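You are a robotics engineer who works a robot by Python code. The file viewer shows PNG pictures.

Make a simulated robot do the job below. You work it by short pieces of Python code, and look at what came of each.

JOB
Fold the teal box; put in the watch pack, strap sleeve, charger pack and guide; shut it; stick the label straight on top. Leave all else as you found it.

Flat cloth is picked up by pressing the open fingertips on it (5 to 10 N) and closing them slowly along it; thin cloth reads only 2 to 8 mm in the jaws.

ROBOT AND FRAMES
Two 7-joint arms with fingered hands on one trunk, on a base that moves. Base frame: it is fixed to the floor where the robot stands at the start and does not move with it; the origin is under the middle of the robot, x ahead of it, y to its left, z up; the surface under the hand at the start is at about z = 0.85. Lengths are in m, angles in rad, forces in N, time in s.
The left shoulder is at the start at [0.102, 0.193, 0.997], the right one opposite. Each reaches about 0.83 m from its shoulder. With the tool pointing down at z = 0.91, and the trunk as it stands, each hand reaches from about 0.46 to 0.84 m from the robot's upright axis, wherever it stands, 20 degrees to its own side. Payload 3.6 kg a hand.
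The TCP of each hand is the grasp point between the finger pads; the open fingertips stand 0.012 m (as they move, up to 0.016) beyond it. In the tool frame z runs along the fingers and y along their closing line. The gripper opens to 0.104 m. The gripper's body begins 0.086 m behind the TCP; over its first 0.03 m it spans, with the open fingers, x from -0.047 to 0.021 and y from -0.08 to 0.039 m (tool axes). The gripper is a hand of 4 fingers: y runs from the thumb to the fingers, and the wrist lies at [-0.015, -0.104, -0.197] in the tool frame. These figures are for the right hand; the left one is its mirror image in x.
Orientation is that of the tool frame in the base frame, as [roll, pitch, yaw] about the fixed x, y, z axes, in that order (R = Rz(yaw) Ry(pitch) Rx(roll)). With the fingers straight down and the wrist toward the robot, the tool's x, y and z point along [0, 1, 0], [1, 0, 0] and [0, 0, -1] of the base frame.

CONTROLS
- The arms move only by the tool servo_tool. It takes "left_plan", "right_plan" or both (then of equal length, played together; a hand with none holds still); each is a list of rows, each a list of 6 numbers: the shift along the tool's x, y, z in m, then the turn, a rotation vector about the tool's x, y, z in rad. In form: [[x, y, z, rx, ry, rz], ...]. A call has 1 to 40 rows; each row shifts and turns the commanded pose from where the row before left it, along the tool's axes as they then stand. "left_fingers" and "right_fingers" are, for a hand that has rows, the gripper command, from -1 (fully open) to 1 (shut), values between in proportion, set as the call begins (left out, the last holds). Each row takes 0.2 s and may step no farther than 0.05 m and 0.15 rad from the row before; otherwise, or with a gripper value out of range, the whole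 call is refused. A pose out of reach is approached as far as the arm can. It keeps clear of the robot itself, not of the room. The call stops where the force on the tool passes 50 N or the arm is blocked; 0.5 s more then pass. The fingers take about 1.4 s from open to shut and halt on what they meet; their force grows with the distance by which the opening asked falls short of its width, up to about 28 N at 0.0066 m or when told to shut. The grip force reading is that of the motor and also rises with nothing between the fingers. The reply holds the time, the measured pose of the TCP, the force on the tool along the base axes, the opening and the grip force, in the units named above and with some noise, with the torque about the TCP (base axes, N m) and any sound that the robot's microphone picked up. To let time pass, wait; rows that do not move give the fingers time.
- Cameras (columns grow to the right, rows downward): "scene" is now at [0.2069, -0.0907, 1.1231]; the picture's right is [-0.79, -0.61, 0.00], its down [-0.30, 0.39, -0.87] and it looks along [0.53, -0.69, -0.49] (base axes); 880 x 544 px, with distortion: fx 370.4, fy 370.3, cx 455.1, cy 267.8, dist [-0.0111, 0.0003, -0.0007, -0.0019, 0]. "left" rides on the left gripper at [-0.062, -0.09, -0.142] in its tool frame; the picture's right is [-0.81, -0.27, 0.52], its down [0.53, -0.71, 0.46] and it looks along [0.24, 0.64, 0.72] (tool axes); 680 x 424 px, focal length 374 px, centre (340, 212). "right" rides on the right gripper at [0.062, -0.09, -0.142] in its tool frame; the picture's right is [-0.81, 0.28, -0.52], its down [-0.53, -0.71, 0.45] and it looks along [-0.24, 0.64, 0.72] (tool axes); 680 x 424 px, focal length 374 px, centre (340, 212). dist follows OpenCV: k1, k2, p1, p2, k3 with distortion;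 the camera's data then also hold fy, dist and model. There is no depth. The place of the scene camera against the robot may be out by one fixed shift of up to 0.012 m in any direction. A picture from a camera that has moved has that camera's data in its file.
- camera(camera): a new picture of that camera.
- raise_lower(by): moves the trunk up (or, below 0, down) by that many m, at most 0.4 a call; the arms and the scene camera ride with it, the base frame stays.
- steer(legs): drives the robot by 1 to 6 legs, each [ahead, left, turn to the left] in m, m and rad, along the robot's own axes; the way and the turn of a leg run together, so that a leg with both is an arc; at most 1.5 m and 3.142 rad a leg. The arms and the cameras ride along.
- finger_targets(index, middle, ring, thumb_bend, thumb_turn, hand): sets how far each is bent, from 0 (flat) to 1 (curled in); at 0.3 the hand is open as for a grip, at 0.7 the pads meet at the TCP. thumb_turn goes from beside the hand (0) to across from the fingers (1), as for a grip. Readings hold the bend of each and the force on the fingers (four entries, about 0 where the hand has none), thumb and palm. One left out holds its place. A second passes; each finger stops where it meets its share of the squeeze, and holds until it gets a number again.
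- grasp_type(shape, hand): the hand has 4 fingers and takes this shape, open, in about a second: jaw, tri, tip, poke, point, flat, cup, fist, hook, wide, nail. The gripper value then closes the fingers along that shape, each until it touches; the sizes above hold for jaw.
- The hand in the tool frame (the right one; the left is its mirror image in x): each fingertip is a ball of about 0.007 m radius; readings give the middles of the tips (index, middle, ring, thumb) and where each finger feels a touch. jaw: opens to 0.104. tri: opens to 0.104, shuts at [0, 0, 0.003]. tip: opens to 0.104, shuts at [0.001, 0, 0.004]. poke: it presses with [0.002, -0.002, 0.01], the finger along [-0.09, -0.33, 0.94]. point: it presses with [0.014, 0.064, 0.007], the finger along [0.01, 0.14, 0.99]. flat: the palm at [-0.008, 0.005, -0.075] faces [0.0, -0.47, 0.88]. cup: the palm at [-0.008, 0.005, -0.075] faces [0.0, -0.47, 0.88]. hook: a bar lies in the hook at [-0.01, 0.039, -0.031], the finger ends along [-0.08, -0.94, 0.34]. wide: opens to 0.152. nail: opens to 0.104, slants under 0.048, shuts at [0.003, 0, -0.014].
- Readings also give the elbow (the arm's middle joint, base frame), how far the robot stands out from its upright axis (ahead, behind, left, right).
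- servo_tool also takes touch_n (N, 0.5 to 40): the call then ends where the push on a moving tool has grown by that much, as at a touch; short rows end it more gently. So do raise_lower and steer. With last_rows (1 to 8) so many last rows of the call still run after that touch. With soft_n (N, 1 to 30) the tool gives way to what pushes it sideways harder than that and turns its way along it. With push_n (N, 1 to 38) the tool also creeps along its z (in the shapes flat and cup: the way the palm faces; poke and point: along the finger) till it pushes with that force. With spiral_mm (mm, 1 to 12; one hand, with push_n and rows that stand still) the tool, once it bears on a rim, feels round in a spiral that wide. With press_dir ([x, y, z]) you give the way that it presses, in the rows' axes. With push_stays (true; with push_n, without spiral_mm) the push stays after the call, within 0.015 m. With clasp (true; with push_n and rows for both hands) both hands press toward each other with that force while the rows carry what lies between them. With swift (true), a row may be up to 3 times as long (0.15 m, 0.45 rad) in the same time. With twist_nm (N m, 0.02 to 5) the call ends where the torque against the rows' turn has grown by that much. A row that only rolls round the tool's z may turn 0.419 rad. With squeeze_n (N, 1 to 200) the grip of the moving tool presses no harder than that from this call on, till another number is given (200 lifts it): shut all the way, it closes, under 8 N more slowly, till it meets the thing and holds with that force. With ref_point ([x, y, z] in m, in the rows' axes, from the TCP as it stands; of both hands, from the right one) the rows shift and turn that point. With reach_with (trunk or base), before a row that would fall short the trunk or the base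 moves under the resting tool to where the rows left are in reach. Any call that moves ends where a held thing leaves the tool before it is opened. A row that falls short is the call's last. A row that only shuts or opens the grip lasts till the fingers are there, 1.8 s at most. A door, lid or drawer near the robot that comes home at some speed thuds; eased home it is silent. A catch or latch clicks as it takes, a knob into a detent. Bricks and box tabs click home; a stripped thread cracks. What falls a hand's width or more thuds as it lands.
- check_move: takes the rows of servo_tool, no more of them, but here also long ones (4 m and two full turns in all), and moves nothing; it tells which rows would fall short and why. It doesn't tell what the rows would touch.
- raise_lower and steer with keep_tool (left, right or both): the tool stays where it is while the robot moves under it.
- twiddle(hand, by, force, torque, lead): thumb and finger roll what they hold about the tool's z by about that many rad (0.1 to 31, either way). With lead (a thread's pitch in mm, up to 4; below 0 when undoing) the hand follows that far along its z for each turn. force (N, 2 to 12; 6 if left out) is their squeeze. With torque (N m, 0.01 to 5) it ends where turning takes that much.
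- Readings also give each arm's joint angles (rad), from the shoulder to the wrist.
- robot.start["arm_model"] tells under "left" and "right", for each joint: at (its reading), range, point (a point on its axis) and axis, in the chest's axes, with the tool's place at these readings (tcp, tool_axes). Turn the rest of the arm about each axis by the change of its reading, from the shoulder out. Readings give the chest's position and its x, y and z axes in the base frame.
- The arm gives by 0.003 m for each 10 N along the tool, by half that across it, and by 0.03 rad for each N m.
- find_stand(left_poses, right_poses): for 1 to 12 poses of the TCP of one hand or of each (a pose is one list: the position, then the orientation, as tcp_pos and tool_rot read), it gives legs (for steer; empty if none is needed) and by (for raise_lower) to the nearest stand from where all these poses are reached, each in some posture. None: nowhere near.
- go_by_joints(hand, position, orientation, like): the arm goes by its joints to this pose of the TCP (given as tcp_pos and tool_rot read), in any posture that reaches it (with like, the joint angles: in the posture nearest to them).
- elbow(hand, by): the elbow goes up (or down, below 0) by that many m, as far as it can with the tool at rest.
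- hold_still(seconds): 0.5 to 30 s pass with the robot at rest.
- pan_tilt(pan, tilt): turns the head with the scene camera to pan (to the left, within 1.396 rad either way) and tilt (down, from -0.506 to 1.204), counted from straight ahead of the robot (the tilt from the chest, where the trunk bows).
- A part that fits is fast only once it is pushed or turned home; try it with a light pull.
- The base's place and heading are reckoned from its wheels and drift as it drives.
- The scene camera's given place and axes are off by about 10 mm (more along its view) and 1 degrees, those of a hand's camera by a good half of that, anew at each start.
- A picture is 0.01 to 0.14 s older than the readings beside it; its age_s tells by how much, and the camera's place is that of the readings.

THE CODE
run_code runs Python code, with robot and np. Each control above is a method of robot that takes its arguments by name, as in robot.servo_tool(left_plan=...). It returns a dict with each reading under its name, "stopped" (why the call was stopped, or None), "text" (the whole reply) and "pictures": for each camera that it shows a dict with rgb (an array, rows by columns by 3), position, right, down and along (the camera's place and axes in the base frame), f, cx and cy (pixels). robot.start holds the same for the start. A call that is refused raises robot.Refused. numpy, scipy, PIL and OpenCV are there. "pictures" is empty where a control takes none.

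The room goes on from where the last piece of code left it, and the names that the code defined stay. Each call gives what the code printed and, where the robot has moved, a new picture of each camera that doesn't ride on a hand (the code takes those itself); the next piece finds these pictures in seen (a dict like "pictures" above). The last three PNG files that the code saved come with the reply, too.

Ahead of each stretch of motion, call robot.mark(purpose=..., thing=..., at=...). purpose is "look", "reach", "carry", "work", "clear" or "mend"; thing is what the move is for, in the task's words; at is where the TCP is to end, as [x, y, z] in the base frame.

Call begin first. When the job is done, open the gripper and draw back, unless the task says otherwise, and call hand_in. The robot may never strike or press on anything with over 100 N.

Request:
begin()

```text
The code runs in /workdir/runs/start0.
time_s: 0.0
left_tcp_pos: [0.557, 0.3085, 0.9517]
left_tool_rot: [3.141, 0.001, 1.571]
left_ft_force: [0.2, -0.1, -0.4]
left_wrist_torque: [0.0, 0.02, -0.02]
left_finger_gap: 0.1034
left_grip_force: 0.0
left_shape: jaw
left_bend: [0.3, 0.3, 0.3, 0.3, 0.97]
left_finger forces: [0.1, 0.1, 0.0, 0.1, 0.0, 0.1]
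left_fingertips: [[-0.0065, 0.0581, 0.0031], [0.0111, 0.0585, 0.0046], [0.0281, 0.0597, 0.0008], [0.0, -0.059, 0.0019]]
left_joint angles: [2.04, 1.124, -0.808, 1.874, 1.25, -1.642, 0.606]
left_elbow: [0.2596, 0.468, 0.9878]
right_tcp_pos: [0.3, -0.3987, 0.9915]
right_tool_rot: [3.142, 0.0, 1.569]
right_ft_force: [0.2, -0.1, 0.0]
right_wrist_torque: [-0.02, -0.03, -0.01]
right_finger_gap: 0.1035
right_grip_force: 0.1
right_shape: jaw
right_bend: [0.3, 0.3, 0.3, 0.3, 0.97]
right_finger forces: [0.1, 0.0, 0.1, 0.0, 0.1, 0.0]
right_fingertips: [[0.0063, 0.058, 0.0026], [-0.0107, 0.0592, 0.0038], [-0.0283, 0.0587, -0.0008], [-0.0003, -0.059, 0.0013]]
right_joint angles: [0.23, 1.271, 1.557, 2.271, 1.766, -2.011, 0.443]
right_elbow: [0.077, -0.4999, 0.9366]
trunk travel left (down, up): [-0.225, 0.311]
robot x, y, heading: [0.003, -0.004, -0.004]
stands out: [0.632, 0.294, 0.54, 0.561]
chest position: [0.0854, -0.0001, 1.0096]
chest axes: [[0.7872, 0.0, -0.6166], [0.0, 1.0, 0.0], [0.6166, 0.0, 0.7872]]
head pan, tilt: [-0.916, 0.513]
at 0 s; pictures: scene
```

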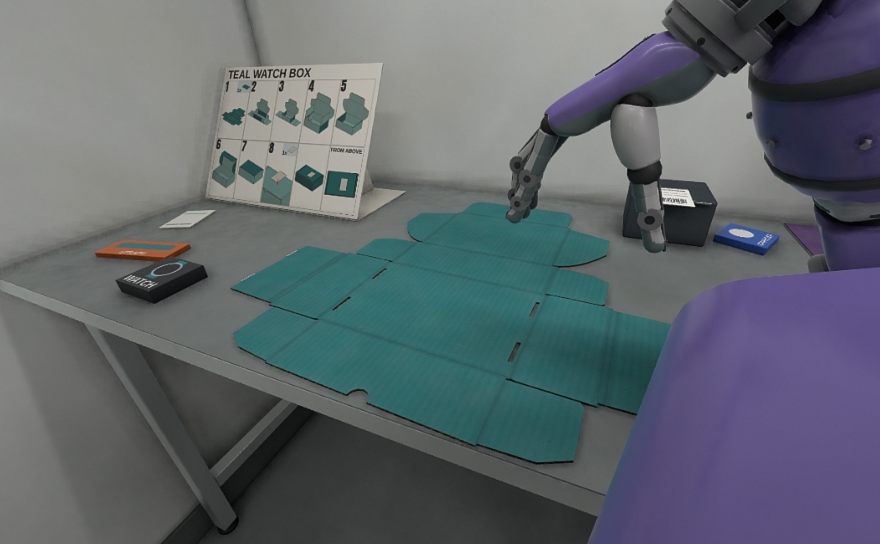

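```python
import numpy as np, cv2, json
from PIL import Image
print(robot.start.keys())
for k,v in robot.start.items():
    if k not in('pictures','text'): print(k, v)
p=robot.start['pictures']['scene']
print({k:v for k,v in p.items() if k!='rgb'})
def save(name,rgb,s=1):
    im=Image.fromarray(np.asarray(rgb).astype(np.uint8))
    if s!=1: im=im.resize((int(im.width*s),int(im.height*s)),Image.LANCZOS)
    im.save(name)
L0=robot.camera(camera='left'); R0=robot.camera(camera='right')
print(L0.keys())
save('l0.png',L0['pictures']['left']['rgb'],1.5); save('r0.png',R0['pictures']['right']['rgb'],1.5)
save('card.png',p['rgb'][50:230,195:410],5)
print([m for m in dir(robot) if not m.startswith('_')])
```

```text
dict_keys(['stopped', 'text', 'time_s', 'left_tcp_pos', 'left_tool_rot', 'left_ft_force', 'left_wrist_torque', 'left_finger_gap', 'left_grip_force', 'left_shape', 'left_bend', 'left_finger forces', 'left_fingertips', 'left_joint angles', 'left_elbow', 'right_tcp_pos', 'right_tool_rot', 'right_ft_force', 'right_wrist_torque', 'right_finger_gap', 'right_grip_force', 'right_shape', 'right_bend', 'right_finger forces', 'right_fingertips', 'right_joint angles', 'right_elbow', 'trunk travel left (down, up)', 'robot x, y, heading', 'stands out', 'chest position', 'chest axes', 'head pan, tilt', 'pictures', 'arm_model'])
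stopped None
time_s 0.0
left_tcp_pos [0.557, 0.3085, 0.9517]
left_tool_rot [3.141, 0.001, 1.571]
left_ft_force [0.2, -0.1, -0.4]
left_wrist_torque [0.0, 0.02, -0.02]
left_finger_gap 0.1034
left_grip_force 0.0
left_shape jaw
left_bend [0.3, 0.3, 0.3, 0.3, 0.97]
left_finger forces [0.1, 0.1, 0.0, 0.1, 0.0, 0.1]
left_fingertips [[-0.0065, 0.0581, 0.0031], [0.0111, 0.0585, 0.0046], [0.0281, 0.0597, 0.0008], [0.0, -0.059, 0.0019]]
left_joint angles [2.04, 1.124, -0.808, 1.874, 1.25, -1.642, 0.606]
left_elbow [0.2596, 0.468, 0.9878]
right_tcp_pos [0.3, -0.3987, 0.9915]
right_tool_rot [3.142, 0.0, 1.569]
right_ft_force [0.2, -0.1, 0.0]
right_wrist_torque [-0.02, -0.03, -0.01]
right_finger_gap 0.1035
right_grip_force 0.1
right_shape jaw
right_bend [0.3, 0.3, 0.3, 0.3, 0.97]
right_finger forces [0.1, 0.0, 0.1, 0.0, 0.1, 0.0]
right_fingertips [[0.0063, 0.058, 0.0026], [-0.0107, 0.0592, 0.0038], [-0.0283, 0.0587, -0.0008], [-0.0003, -0.059, 0.0013]]
right_joint angles [0.23, 1.271, 1.557, 2.271, 1.766, -2.011, 0.443]
right_elbow [0.077, -0.4999, 0.9366]
trunk travel left (down, up) [-0.225, 0.311]
robot x, y, heading [0.003, -0.004, -0.004]
stands out [0.632, 0.294, 0.54, 0.561]
chest position [0.0854, -0.0001, 1.0096]
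chest axes [[0.7872, 0.0, -0.6166], [0.0, 1.0, 0.0], [0.6166, 0.0, 0.7872]]
head pan, tilt [-0.916, 0.513]
arm_model {'left': {'at': [2.03959, 1.12399, -0.80861, 1.87448, 1.24931, -1.64218, 0.60615], 'range': [[-1.15192, 2.96706], [-0.40143, 2.56563], [-2.56563, 2.56563], [0.03491, 2.51327], [-2.86234, 2.86234], [-2.00713, 2.00713], [-3.00197, 3.00197]], 'point': [[0.02, 0.1246, 0.0], [0.02, 0.1926, 0.0], [0.0561, 0.277, 0.0183], [0.1481, 0.4649, 0.0875], [0.1743, 0.4349, 0.1756], [0.2022, 0.3237, 0.3343], [0.2554, 0.3237, 0.3202]], 'axis': [[0.0, -1.0, 0.0], [-0.4519, 0.0, 0.8921], [-0.3855, -0.9018, -0.1953], [0.8823, -0.2984, -0.3639], [-0.1423, 0.5679, -0.8107], [-0.1468, -0.8221, -0.5501], [-0.9662, 0.0001, 0.2577]], 'slides': [False, False, False, False, False, False, False], 'tcp': [0.4061, 0.3086, 0.2434], 'tool_axes': [[0.0, 1.0, -0.0005], [0.7873, 0.0003, 0.6165], [0.6165, -0.0004, -0.7873]]}, 'right': {'at': [0.23056, 1.27025, 1.55718, 2.26998, 1.76697, -2.0101, 0.44401], 'range': [[-1.15192, 2.96706], [-0.40143, 2.56563], [-2.56563, 2.56563], [0.03491, 2.51327], [-2.86234, 2.86234], [-2.00713, 2.00713], [-3.00197, 3.00197]], 'point': [[0.02, -0.1246, 0.0], [0.02, -0.1926, 0.0], [0.0263, -0.282, -0.027], [0.0351, -0.4993, -0.0627], [0.0143, -0.4904, 0.0313], [-0.0249, -0.4143, 0.2074], [0.0282, -0.4143, 0.1932]], 'axis': [[0.0, -1.0, 0.0], [-0.9735, 0.0, -0.2285], [0.0677, -0.9552, -0.2882], [-0.9764, -0.0041, -0.2158], [-0.2004, 0.3882, 0.8995], [0.1117, -0.9031, 0.4147], [0.9662, 0.001, -0.2579]], 'slides': [False, False, False, False, False, False, False], 'tcp': [0.1789, -0.3991, 0.1165], 'tool_axes': [[-0.0009, 1.0, 0.0005], [0.7875, 0.0005, 0.6164], [0.6164, 0.0009, -0.7875]]}}
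{'position': array([ 0.2069, -0.0907,  1.1231]), 'right': array([-0.7939, -0.6081,  0.    ]), 'down': array([-0.2987,  0.39  , -0.871 ]), 'along': array([ 0.5297, -0.6915, -0.4912]), 'f': 370.4, 'cx': 455.1, 'cy': 267.8, 'fy': 370.3, 'dist': array([-0.0111,  0.0003, -0.0007, -0.0019,  0.    ]), 'model': 'radial', 'age_s': 0.097}
dict_keys(['stopped', 'text', 'taken', 'pictures'])
['Refused', 'start']
at 0 s; pictures: l0.png, r0.png, card.png
```

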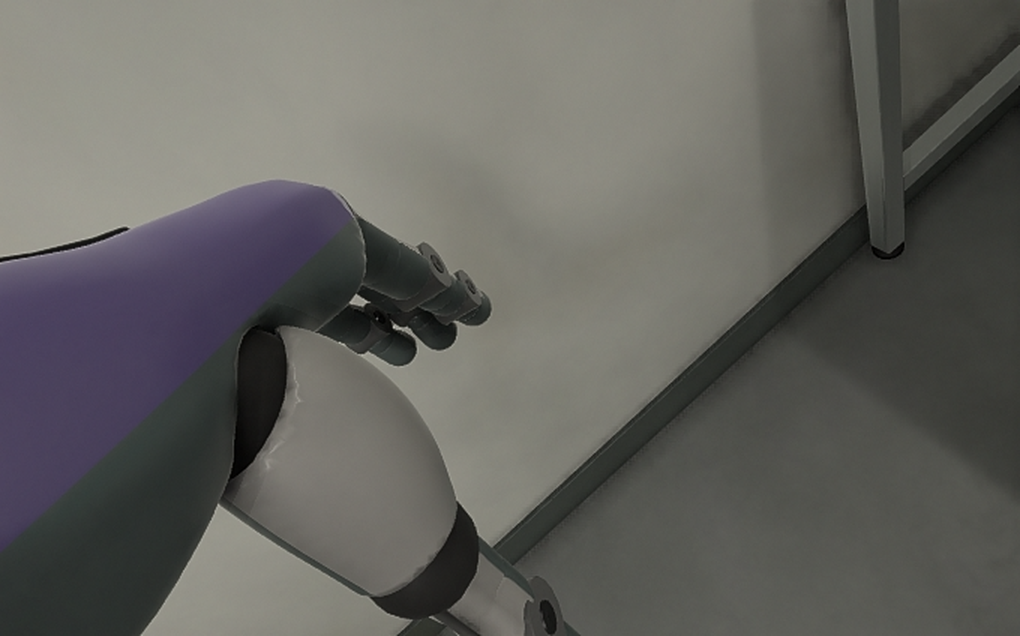

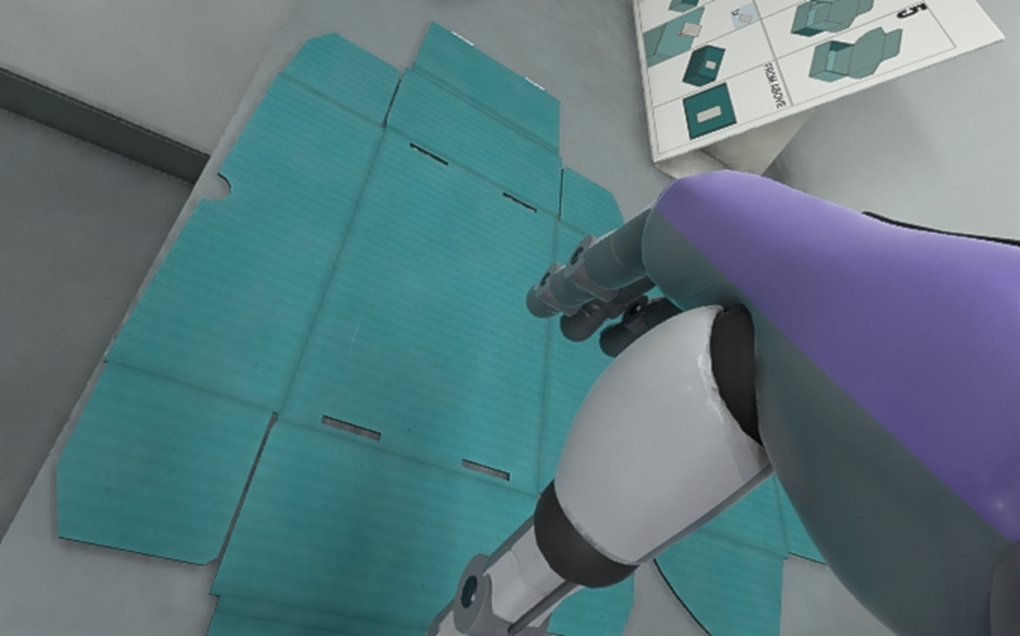

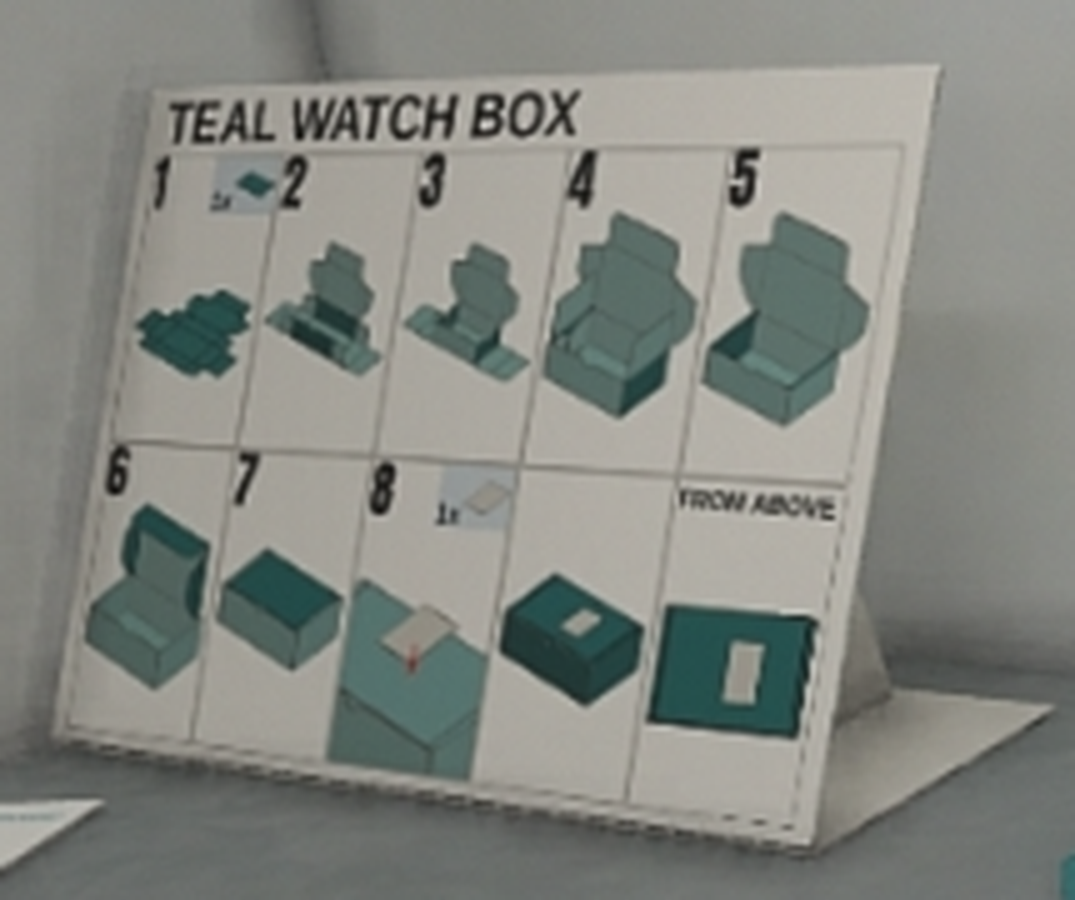

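```python
from scipy.spatial.transform import Rotation as Rot
def cam_K(p):
    return np.array([[p['f'],0,p['cx']],[0,p.get('fy',p['f']),p['cy']],[0,0,1.]]), np.array(p.get('dist',np.zeros(5)),float)
def cam_R(p):
    R=np.array([p['right'],p['down'],p['along']],float)
    u,s,vt=np.linalg.svd(R); return u@vt
def proj(p,X):
    X=np.atleast_2d(np.array(X,float)); K,d=cam_K(p)
    Xc=(X-np.array(p['position']))@cam_R(p).T
    x=Xc[:,0]/Xc[:,2]; y=Xc[:,1]/Xc[:,2]; r2=x*x+y*y
    k1,k2,p1,p2,k3=d
    g=1+k1*r2+k2*r2**2+k3*r2**3
    xd=x*g+2*p1*x*y+p2*(r2+2*x*x); yd=y*g+p1*(r2+2*y*y)+2*p2*x*y
    uv=np.stack([K[0,0]*xd+K[0,2],K[1,1]*yd+K[1,2]],1)
    uv[(Xc[:,2]<=0.01)|(r2>6)]=-1e4
    return uv
def ray(p,uv):
    K,d=cam_K(p); uv=np.atleast_2d(np.array(uv,float))
    n=cv2.undistortPoints(uv.reshape(-1,1,2),K,d).reshape(-1,2)
    D=np.c_[n,np.ones(len(n))]@cam_R(p)
    return D/np.linalg.norm(D,axis=1,keepdims=True)
def onz(p,uv,z):
    D=ray(p,uv); o=np.array(p['position']); t=(z-o[2])/D[:,2]
    return o+D*t[:,None]
def tri(obs):
    A=np.zeros((3,3));b=np.zeros(3)
    for p,uv in obs:
        d=ray(p,uv)[0];M=np.eye(3)-np.outer(d,d);A+=M;b+=M@np.array(p['position'])
    X=np.linalg.solve(A,b)
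    return X,[float(np.linalg.norm(np.cross(X-np.array(p['position']),ray(p,uv)[0]))) for p,uv in obs]
def ortho(p,x0,x1,y0,y1,z,res=0.001,grid=0.05):
    # picture right = -x ; picture up = -y  (as seen by one who faces -y)
    xs=np.arange(x1,x0,-res); ys=np.arange(y0,y1,res)
    XX,YY=np.meshgrid(xs,ys)
    uv=proj(p,np.c_[XX.ravel(),YY.ravel(),np.full(XX.size,z)]).astype(np.float32)
    im=cv2.remap(np.ascontiguousarray(p['rgb']).astype(np.uint8),uv[:,0].reshape(XX.shape),uv[:,1].reshape(XX.shape),cv2.INTER_CUBIC)
    if grid:
        ov=im.copy()
        for x in np.arange(np.ceil(x0/grid)*grid,x1,grid):
            c=int(round((x1-x)/res)); cv2.line(ov,(c,0),(c,im.shape[0]),(255,255,0),1)
        for y in np.arange(np.ceil(y0/grid)*grid,y1,grid):
            r=int(round((y-y0)/res)); cv2.line(ov,(0,r),(im.shape[1],r),(255,255,0),1)
        im=cv2.addWeighted(im,0.75,ov,0.25,0)
        for x in np.arange(np.ceil(x0/grid)*grid,x1,grid):
            c=int(round((x1-x)/res)); cv2.putText(im,'%.2f'%x,(c-14,12),0,0.38,(255,255,0),1)
        for y in np.arange(np.ceil(y0/grid)*grid,y1,grid):
            r=int(round((y-y0)/res)); cv2.putText(im,'%.2f'%y,(0,r+4),0,0.38,(255,255,0),1)
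    return im
S0=robot.start['pictures']['scene']; PR0=R0['pictures']['right']
print({k:v for k,v in PR0.items() if k!='rgb'})
save('o1.png',ortho(S0,-0.2,1.0,-1.1,0.0,0.85))
save('o2.png',ortho(PR0,-0.2,1.0,-1.1,0.0,0.85))
save('s0.png',S0['rgb'],2)
```

```text
{'position': array([ 0.2084, -0.3367,  1.1338]), 'right': array([ 0.2753, -0.8108,  0.5165]), 'down': array([-0.7131, -0.5326, -0.4559]), 'along': array([ 0.6448, -0.2428, -0.7248]), 'f': 373.9, 'cx': 340.0, 'cy': 212.0, 'age_s': 0.096}
at 0 s; pictures: o1.png, o2.png, s0.png
```

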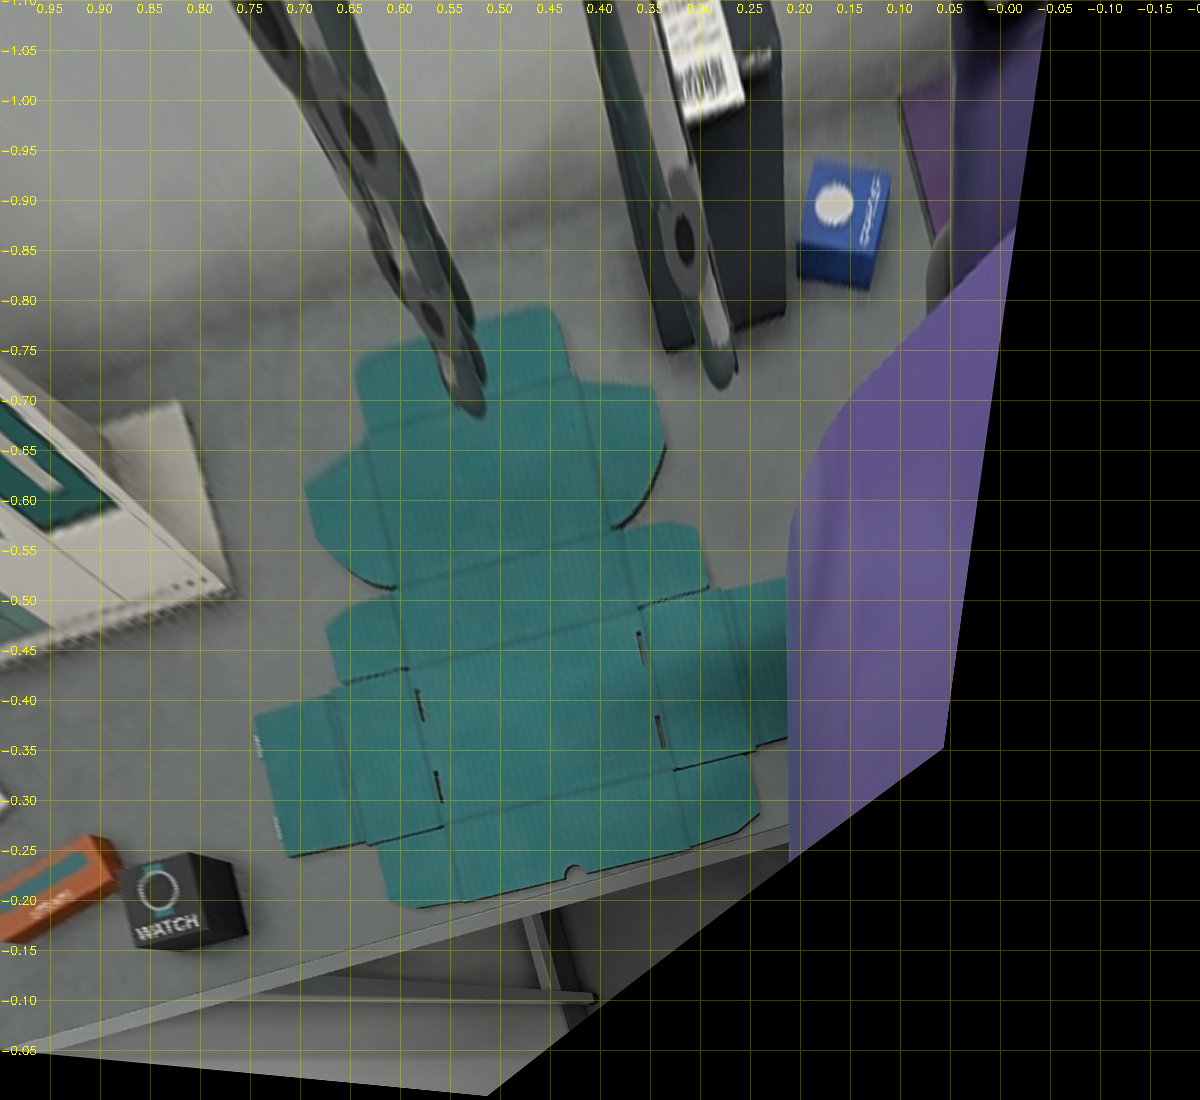

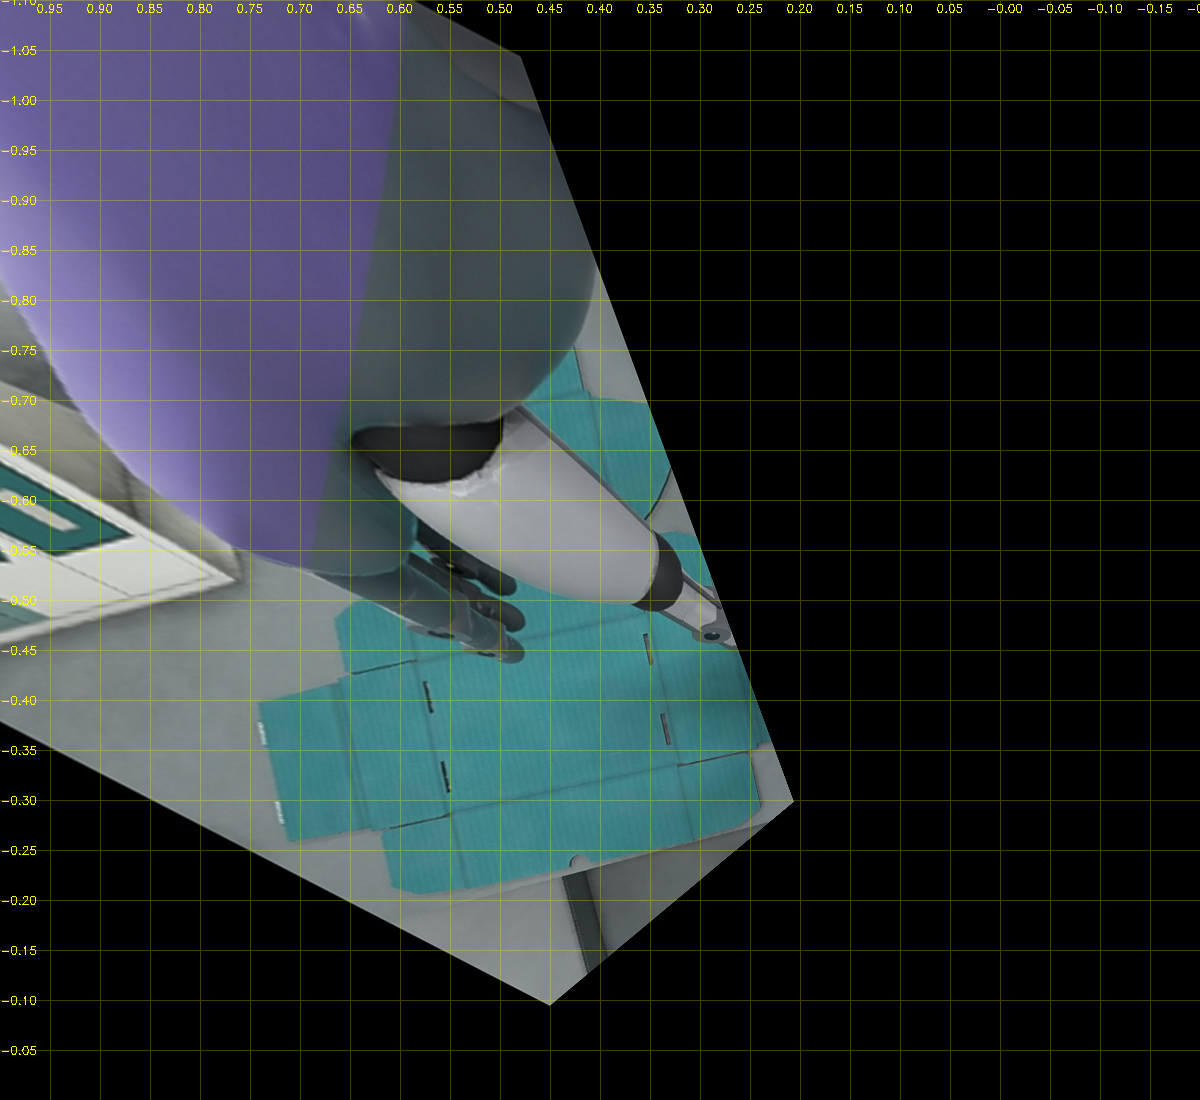

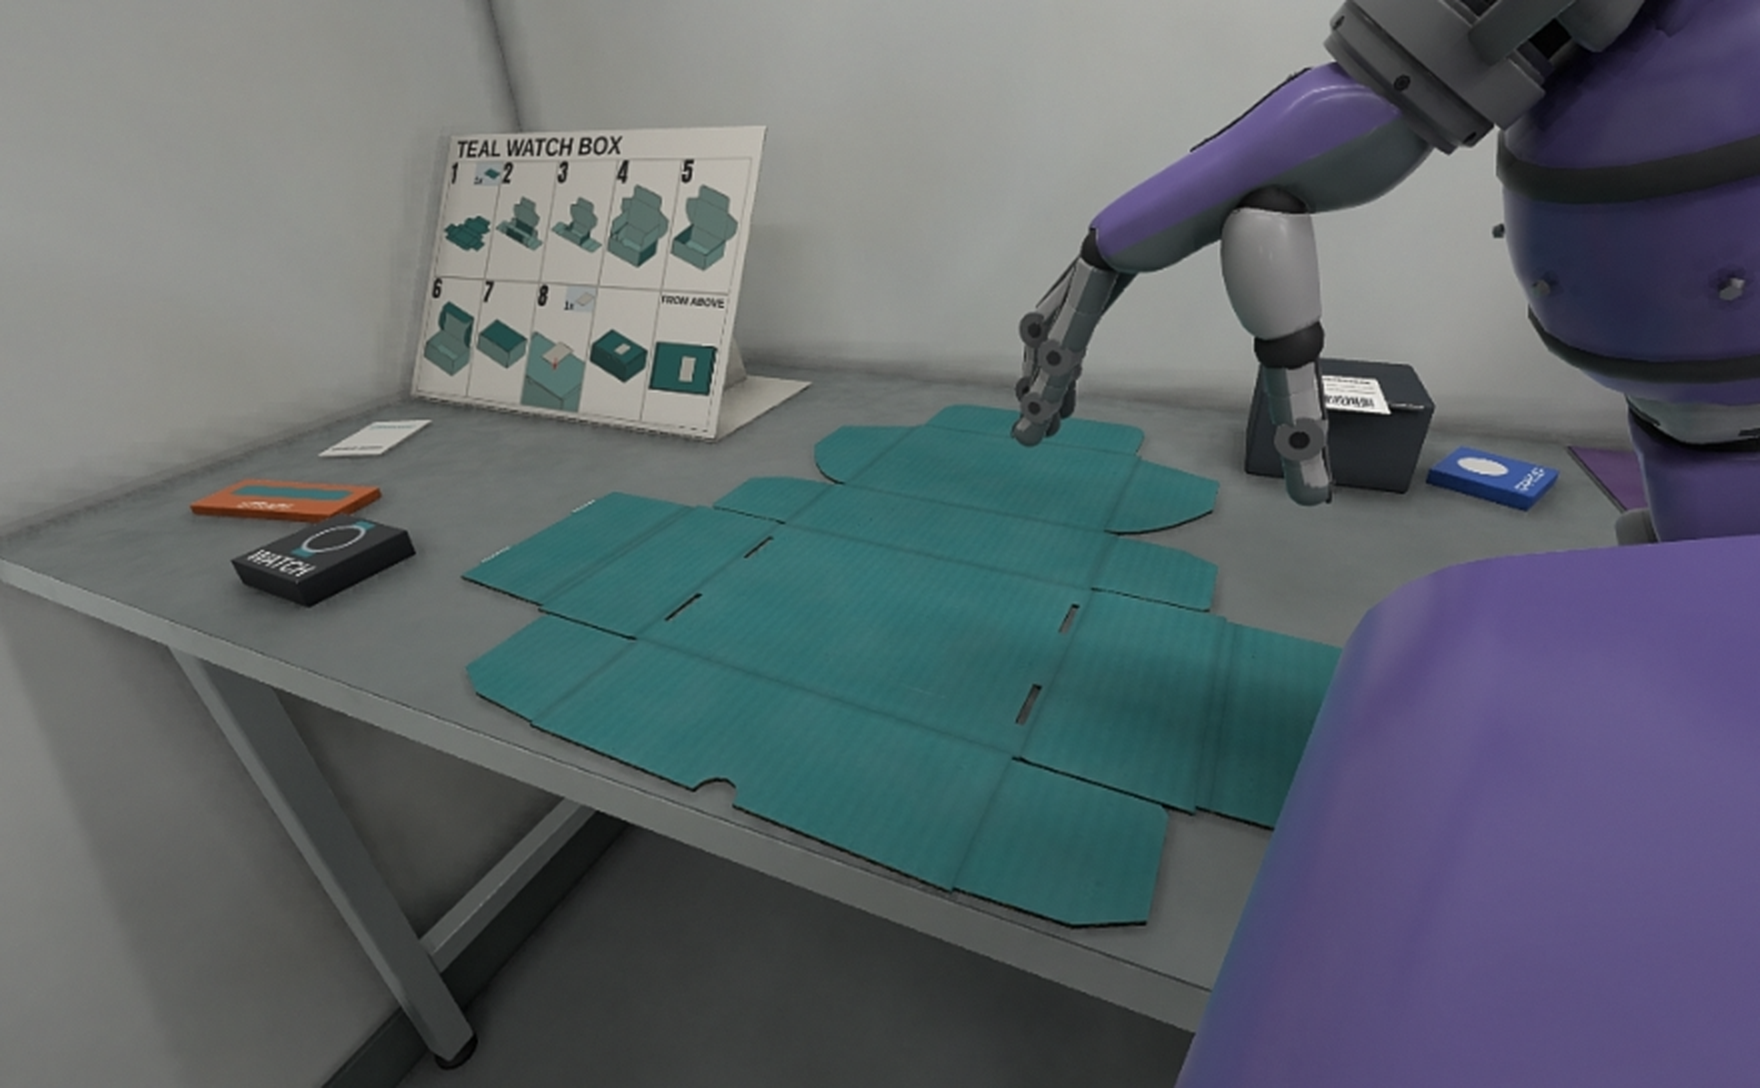

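```python
np.set_printoptions(precision=4,suppress=True,linewidth=160)
h=lambda u,v:(u/2-0.25,v/2-0.25)
print('wall/table',onz(S0,[h(0,545),h(200,470),h(400,398)],0.85))
print('front edge',onz(S0,[h(0,562),h(600,778),h(1200,988)],0.85))
print('back',onz(S0,[h(800,368),h(1200,402),h(1550,440)],0.85))
PL0=L0['pictures']['left']
g=lambda u,v:((u+.5)/1.5-.5,(v+.5)/1.5-.5)
print('floor line',onz(PL0,[g(530,560),g(700,400),g(860,255),g(1015,110)],0.0))
print('leg',onz(PL0,[g(887,252)],0.0), onz(S0,[h(455,1058)],0))
# triangulate slots for table height
for a,b in [((1035,686),(323,418)),((1021,722),(323,418)),((1075,605),(509,475)),((1063,632),(463,463)),((668,620),(410,145)),((772,537),(536,210))]:
    print(tri([(S0,h(*a)),(PR0,g(*b))]))
save('r0z.png',PR0['rgb'][0:424,0:440],2.6)
save('s0z.png',S0['rgb'][190:480,220:680],3.6)
```

```text
wall/table [[ 1.0276 -0.0536  0.85  ]
 [ 1.0795 -0.1833  0.85  ]
 [ 1.1487 -0.377   0.85  ]]
front edge [[ 0.9923 -0.0503  0.85  ]
 [ 0.476  -0.1992  0.85  ]
 [ 0.2155 -0.2745  0.85  ]]
back [[ 0.8729 -0.7318  0.85  ]
 [ 0.4304 -0.9112  0.85  ]
 [ 0.116  -1.0129  0.85  ]]
floor line [[ 0.8461  0.7624  0.    ]
 [ 0.9712  0.298   0.    ]
 [ 1.0723 -0.1092  0.    ]
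 [ 1.1735 -0.4886  0.    ]]
leg [[ 1.0488 -0.1464  0.    ]] [[ 1.0242 -0.1291  0.    ]]
(array([ 0.3261, -0.3542,  0.8753]), [0.004738513947943992, 0.004738513947944098])
(array([ 0.3355, -0.3563,  0.8467]), [0.00192276007573374, 0.0019227600757339548])
(array([ 0.3595, -0.467 ,  0.8495]), [0.0025595632460589258, 0.002559563246058938])
(array([ 0.3524, -0.4374,  0.8485]), [0.002835510899321196, 0.002835510899321066])
(array([ 0.5703, -0.3071,  0.8366]), [0.0021895861903751764, 0.0021895861903753052])
(array([ 0.5949, -0.4224,  0.8385]), [0.002225859495829723, 0.0022258594958298474])
at 0 s; pictures: r0z.png, s0z.png
```

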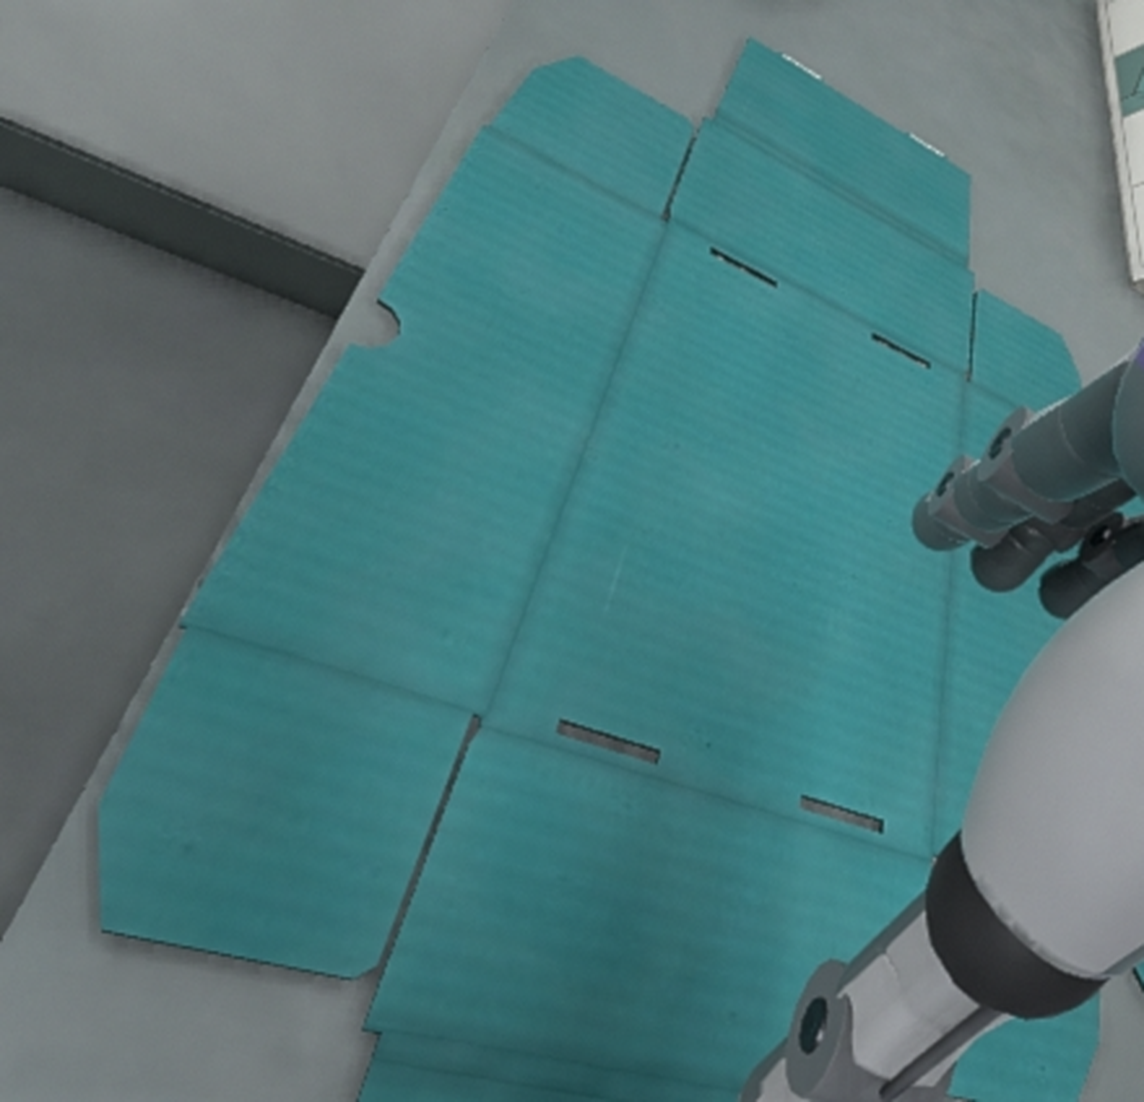

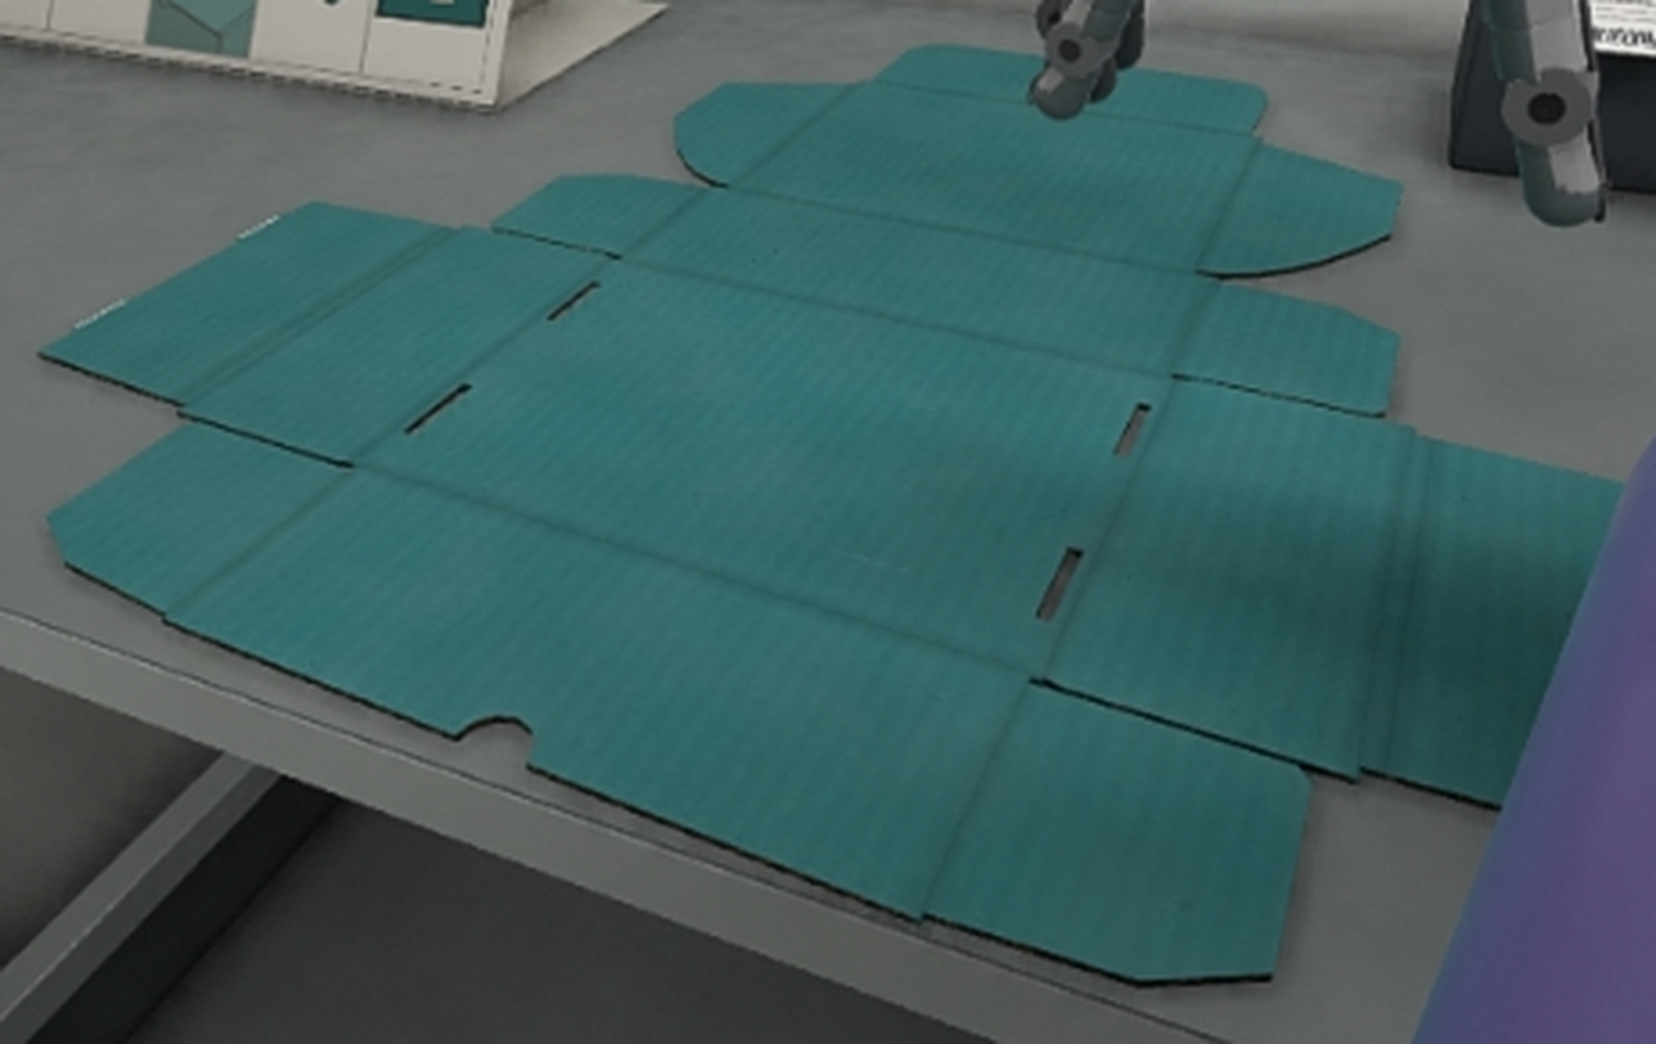

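```python
def brief(r,hands=('left','right')):
    print('t',r.get('time_s'),'stopped:',r.get('stopped'))
    for h_ in hands:
        print(h_,'tcp',r[h_+'_tcp_pos'],'rot',r[h_+'_tool_rot'],'F',r[h_+'_ft_force'],'gap',r[h_+'_finger_gap'],'ff',r[h_+'_finger forces'],'elbow',r[h_+'_elbow'])
robot.mark(purpose='reach',thing='teal box',at=[0.30,-0.40,1.21])
r=robot.raise_lower(by=0.22)
print(r['text'])
r=robot.pan_tilt(pan=0.0,tilt=0.80)
print(r['text'])
```

```text
time_s: 3.3
left_tcp_pos: [0.5568, 0.3095, 1.1698]
left_tool_rot: [-3.141, 0.004, 1.569]
left_ft_force: [0.1, -0.1, 0.7]
left_wrist_torque: [0.02, 0.02, -0.02]
left_finger_gap: 0.1034
left_grip_force: 0.0
left_shape: jaw
left_bend: [0.3, 0.3, 0.3, 0.3, 0.97]
left_finger forces: [0.0, 0.0, 0.0, 0.0, 0.1, 0.0]
left_fingertips: [[-0.0065, 0.0581, 0.0031], [0.0111, 0.0585, 0.0046], [0.0281, 0.0597, 0.0008], [0.0, -0.059, 0.0019]]
left_joint angles: [1.669, 0.892, -0.557, 1.693, 1.042, -1.777, 0.452]
left_elbow: [0.2657, 0.4269, 1.1723]
right_tcp_pos: [0.2986, -0.3994, 1.2103]
right_tool_rot: [-3.137, -0.003, 1.573]
right_ft_force: [-0.1, 0.2, 0.1]
right_wrist_torque: [0.02, 0.01, 0.03]
right_finger_gap: 0.1035
right_grip_force: 0.0
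right_shape: jaw
right_bend: [0.3, 0.3, 0.3, 0.3, 0.97]
right_finger forces: [0.0, 0.1, 0.0, 0.0, 0.0, 0.1]
right_fingertips: [[0.0063, 0.058, 0.0026], [-0.0107, 0.0592, 0.0038], [-0.0283, 0.0587, -0.0008], [-0.0003, -0.059, 0.0013]]
right_joint angles: [0.379, 1.325, 1.096, 2.197, 1.651, -2.004, 0.45]
right_elbow: [0.073, -0.4995, 1.1621]
trunk travel left (down, up): [-0.445, 0.091]
robot x, y, heading: [0.003, -0.004, -0.004]
stands out: [0.632, 0.26, 0.503, 0.567]
chest position: [0.041, -0.0006, 1.2205]
chest axes: [[0.9131, 0.0, -0.4078], [0.0, 1.0, 0.0], [0.4078, 0.0, 0.9131]]
head pan, tilt: [-0.916, 0.513]
time_s: 4.9
left_tcp_pos: [0.5563, 0.3083, 1.1708]
left_tool_rot: [3.141, 0.004, 1.569]
left_ft_force: [0.0, 0.1, -0.6]
left_wrist_torque: [0.0, 0.02, 0.02]
left_finger_gap: 0.1034
left_grip_force: 0.1
left_shape: jaw
left_bend: [0.3, 0.3, 0.3, 0.3, 0.97]
left_finger forces: [0.1, 0.0, 0.1, 0.0, 0.0, 0.1]
left_fingertips: [[-0.0065, 0.0581, 0.0031], [0.0111, 0.0585, 0.0046], [0.0281, 0.0597, 0.0008], [0.0, -0.059, 0.0019]]
left_joint angles: [1.67, 0.892, -0.557, 1.693, 1.042, -1.777, 0.452]
left_elbow: [0.2657, 0.4263, 1.1712]
right_tcp_pos: [0.2992, -0.3994, 1.2117]
right_tool_rot: [-3.139, -0.002, 1.573]
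right_ft_force: [-0.5, 0.0, 0.4]
right_wrist_torque: [0.03, -0.01, 0.0]
right_finger_gap: 0.1035
right_grip_force: 0.1
right_shape: jaw
right_bend: [0.3, 0.3, 0.3, 0.3, 0.97]
right_finger forces: [0.0, 0.0, 0.1, 0.0, 0.1, 0.0]
right_fingertips: [[0.0063, 0.058, 0.0026], [-0.0107, 0.0592, 0.0038], [-0.0283, 0.0587, -0.0008], [-0.0003, -0.059, 0.0013]]
right_joint angles: [0.38, 1.326, 1.096, 2.197, 1.651, -2.002, 0.45]
right_elbow: [0.073, -0.4995, 1.1621]
trunk travel left (down, up): [-0.445, 0.091]
robot x, y, heading: [0.003, -0.004, -0.004]
stands out: [0.632, 0.26, 0.503, 0.567]
chest position: [0.041, -0.0006, 1.2205]
chest axes: [[0.9131, 0.0, -0.4078], [0.0, 1.0, 0.0], [0.4078, 0.0, 0.9131]]
head pan, tilt: [0.002, 0.799]
at 5 s; pictures: scene
```

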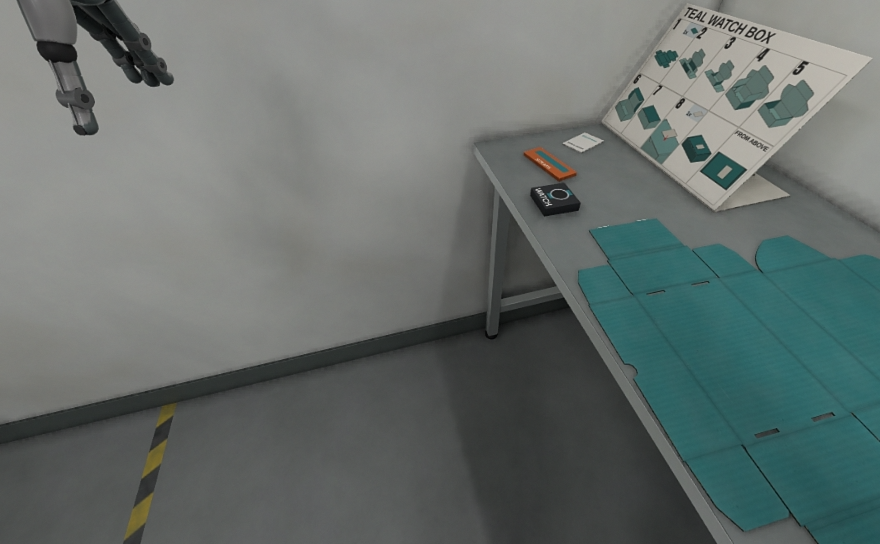

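```python
S1=seen['scene']
AM=robot.start['arm_model']
def fk_chest(hand,q):
    m=AM[hand]; R=np.eye(3); t=np.zeros(3); pts=[]; axs=[]
    for i in range(7):
        p_=np.array(m['point'][i]); a=np.array(m['axis'][i]); a=a/np.linalg.norm(a)
        pts.append(R@p_+t); axs.append(R@a)
        Ri=Rot.from_rotvec(a*(q[i]-m['at'][i])).as_matrix()
        t=t+R@(p_-Ri@p_); R=R@Ri
    A=np.array(m['tool_axes']).T; u,s,vt=np.linalg.svd(A); A=u@vt
    return R@np.array(m['tcp'])+t, R@A, np.array(pts), np.array(axs)
def chest_of(r):
    C=np.array(r['chest axes']).T; u,s,vt=np.linalg.svd(C); return np.array(r['chest position']),u@vt
def fk(hand,q,ch):
    p_,R,pts,axs=fk_chest(hand,q); c,C=ch
    return C@p_+c, C@R, pts@C.T+c, axs@C.T
def rpy2R(a): return Rot.from_euler('xyz',a).as_matrix()
def R2rpy(R): return Rot.from_matrix(R).as_euler('xyz')
def ik(hand,pos,R,ch,q0,it=80):
    rg=np.array(AM[hand]['range']); q=np.array(q0,float)
    for k in range(it):
        p_,Rq,pts,axs=fk(hand,q,ch)
        e=np.r_[pos-p_,0.25*Rot.from_matrix(R@Rq.T).as_rotvec()]
        if np.linalg.norm(e)<2e-4: break
        J=np.r_[np.cross(axs,p_-pts).T,0.25*axs.T]
        w=np.ones(7)
        for rep in range(3):
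            Jw=J*w; dq=w*(Jw.T@np.linalg.solve(Jw@Jw.T+1e-4*np.eye(6),e))
            bad=((q<=rg[:,0]+0.011)&(dq<0))|((q>=rg[:,1]-0.011)&(dq>0))
            if not bad.any(): break
            w[bad]=0
        s=np.abs(dq).max()
        if s>0.3: dq*=0.3/s
        q=np.clip(q+dq,rg[:,0]+0.01,rg[:,1]-0.01)
    return q,np.linalg.norm(e),pts
ch=chest_of(r)
for h_ in ('left','right'):
    p_,R,pts,axs=fk(h_,r[h_+'_joint angles'],ch); print(p_,R2rpy(R),r[h_+'_tcp_pos'],pts[3],r[h_+'_elbow']); print((pts-p_)@R)
# reach map in robot axes, right hand, tool down with various yaw
R_down=np.array([[0,1,0],[1,0,0],[0,0,-1.]]).T
Rz=lambda a:Rot.from_rotvec([0,0,a]).as_matrix()
qs=[r['right_joint angles'],r['left_joint angles'],[1.0,0.5,0,1.2,1.0,-1.0,0.5]]
for y in (0,-0.12,-0.3):
  print('y',y)
  for yaw in (-45,0,45,90,135):
    s=''
    for x in np.arange(0.25,0.9,0.05):
        ok=any(ik('right',np.array([x,y,0.87]),Rz(np.radians(yaw))@R_down,ch,q0,50)[1]<1e-3 for q0 in qs)
        s+=' %.2f'%x if ok else '  -- '
    print('%4d'%yaw,s)
```

```text
[0.5556 0.3087 1.1698] [-3.1414  0.0036  1.5721] [0.5563, 0.3083, 1.1708] [0.2643 0.4252 1.1703] [0.2657, 0.4263, 1.1712]
[[-0.1842 -0.4966 -0.0418]
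 [-0.1162 -0.4965 -0.042 ]
 [-0.0434 -0.4406 -0.0238]
 [ 0.1169 -0.2911 -0.0009]
 [ 0.0988 -0.218  -0.0616]
 [ 0.015  -0.1045 -0.1973]
 [ 0.0151 -0.0713 -0.1534]]
[ 0.2989 -0.3999  1.2104] [-3.1387 -0.0019  1.5717] [0.2992, -0.3994, 1.2117] [ 0.0706 -0.5022  1.1614] [0.073, -0.4995, 1.1621]
[[ 0.2749 -0.2394 -0.0008]
 [ 0.2069 -0.2395 -0.0009]
 [ 0.116  -0.2405  0.0216]
 [-0.1023 -0.2283  0.0494]
 [-0.0924 -0.1832 -0.0355]
 [-0.015  -0.1045 -0.1972]
 [-0.015  -0.0714 -0.1533]]
y 0
 -45  0.25 0.30 0.35 0.40 0.45 0.50 0.55 0.60 0.65  --   --   --   -- 
   0  0.25 0.30 0.35 0.40 0.45 0.50 0.55 0.60 0.65 0.70  --   --   -- 
  45   --  0.30 0.35 0.40 0.45 0.50 0.55 0.60 0.65  --   --   --   -- 
  90  0.25 0.30 0.35 0.40 0.45 0.50 0.55 0.60  --   --   --   --   -- 
 135  0.25 0.30 0.35 0.40 0.45 0.50  --   --   --   --   --   --   -- 
y -0.12
 -45   --  0.30 0.35 0.40 0.45 0.50 0.55 0.60 0.65 0.70  --   --   -- 
   0   --   --   --  0.40 0.45 0.50 0.55 0.60 0.65 0.70  --   --   -- 
  45   --   --  0.35 0.40 0.45 0.50 0.55 0.60 0.65 0.70  --   --   -- 
  90  0.25 0.30 0.35 0.40 0.45 0.50 0.55 0.60  --   --   --   --   -- 
 135  0.25 0.30 0.35 0.40 0.45 0.50 0.55  --   --   --   --   --   -- 
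y -0.3
 -45   --   --  0.35 0.40 0.45 0.50 0.55 0.60 0.65 0.70  --   --   -- 
   0   --   --  0.35 0.40 0.45 0.50 0.55 0.60 0.65 0.70  --   --   -- 
  45  0.25 0.30 0.35 0.40 0.45 0.50 0.55 0.60 0.65  --   --   --   -- 
  90  0.25 0.30 0.35 0.40 0.45 0.50 0.55  --   --   --   --   --   -- 
 135  0.25 0.30 0.35 0.40 0.45 0.50  --   --   --   --   --   --   --
at 5 s; pictures: none, as the robot has not moved
```

```python
print({k:v for k,v in S1.items() if k!='rgb'})
save('o1.png',ortho(S1,0.15,1.15,-0.8,0.0,0.853,res=0.0008))
save('s1z.png',S1['rgb'][100:544,460:880],2.6)
```

```text
{'position': array([0.1787, 0.0001, 1.3145]), 'right': array([ 0.0009, -1.    ,  0.    ]), 'down': array([-0.717 , -0.0007, -0.6971]), 'along': array([ 0.6971,  0.0007, -0.717 ]), 'f': 370.4, 'cx': 455.1, 'cy': 267.8, 'fy': 370.3, 'dist': array([-0.0111,  0.0003, -0.0007, -0.0019,  0.    ]), 'model': 'radial', 'age_s': 0.094}
at 5 s; pictures: o1.png, s1z.png
```

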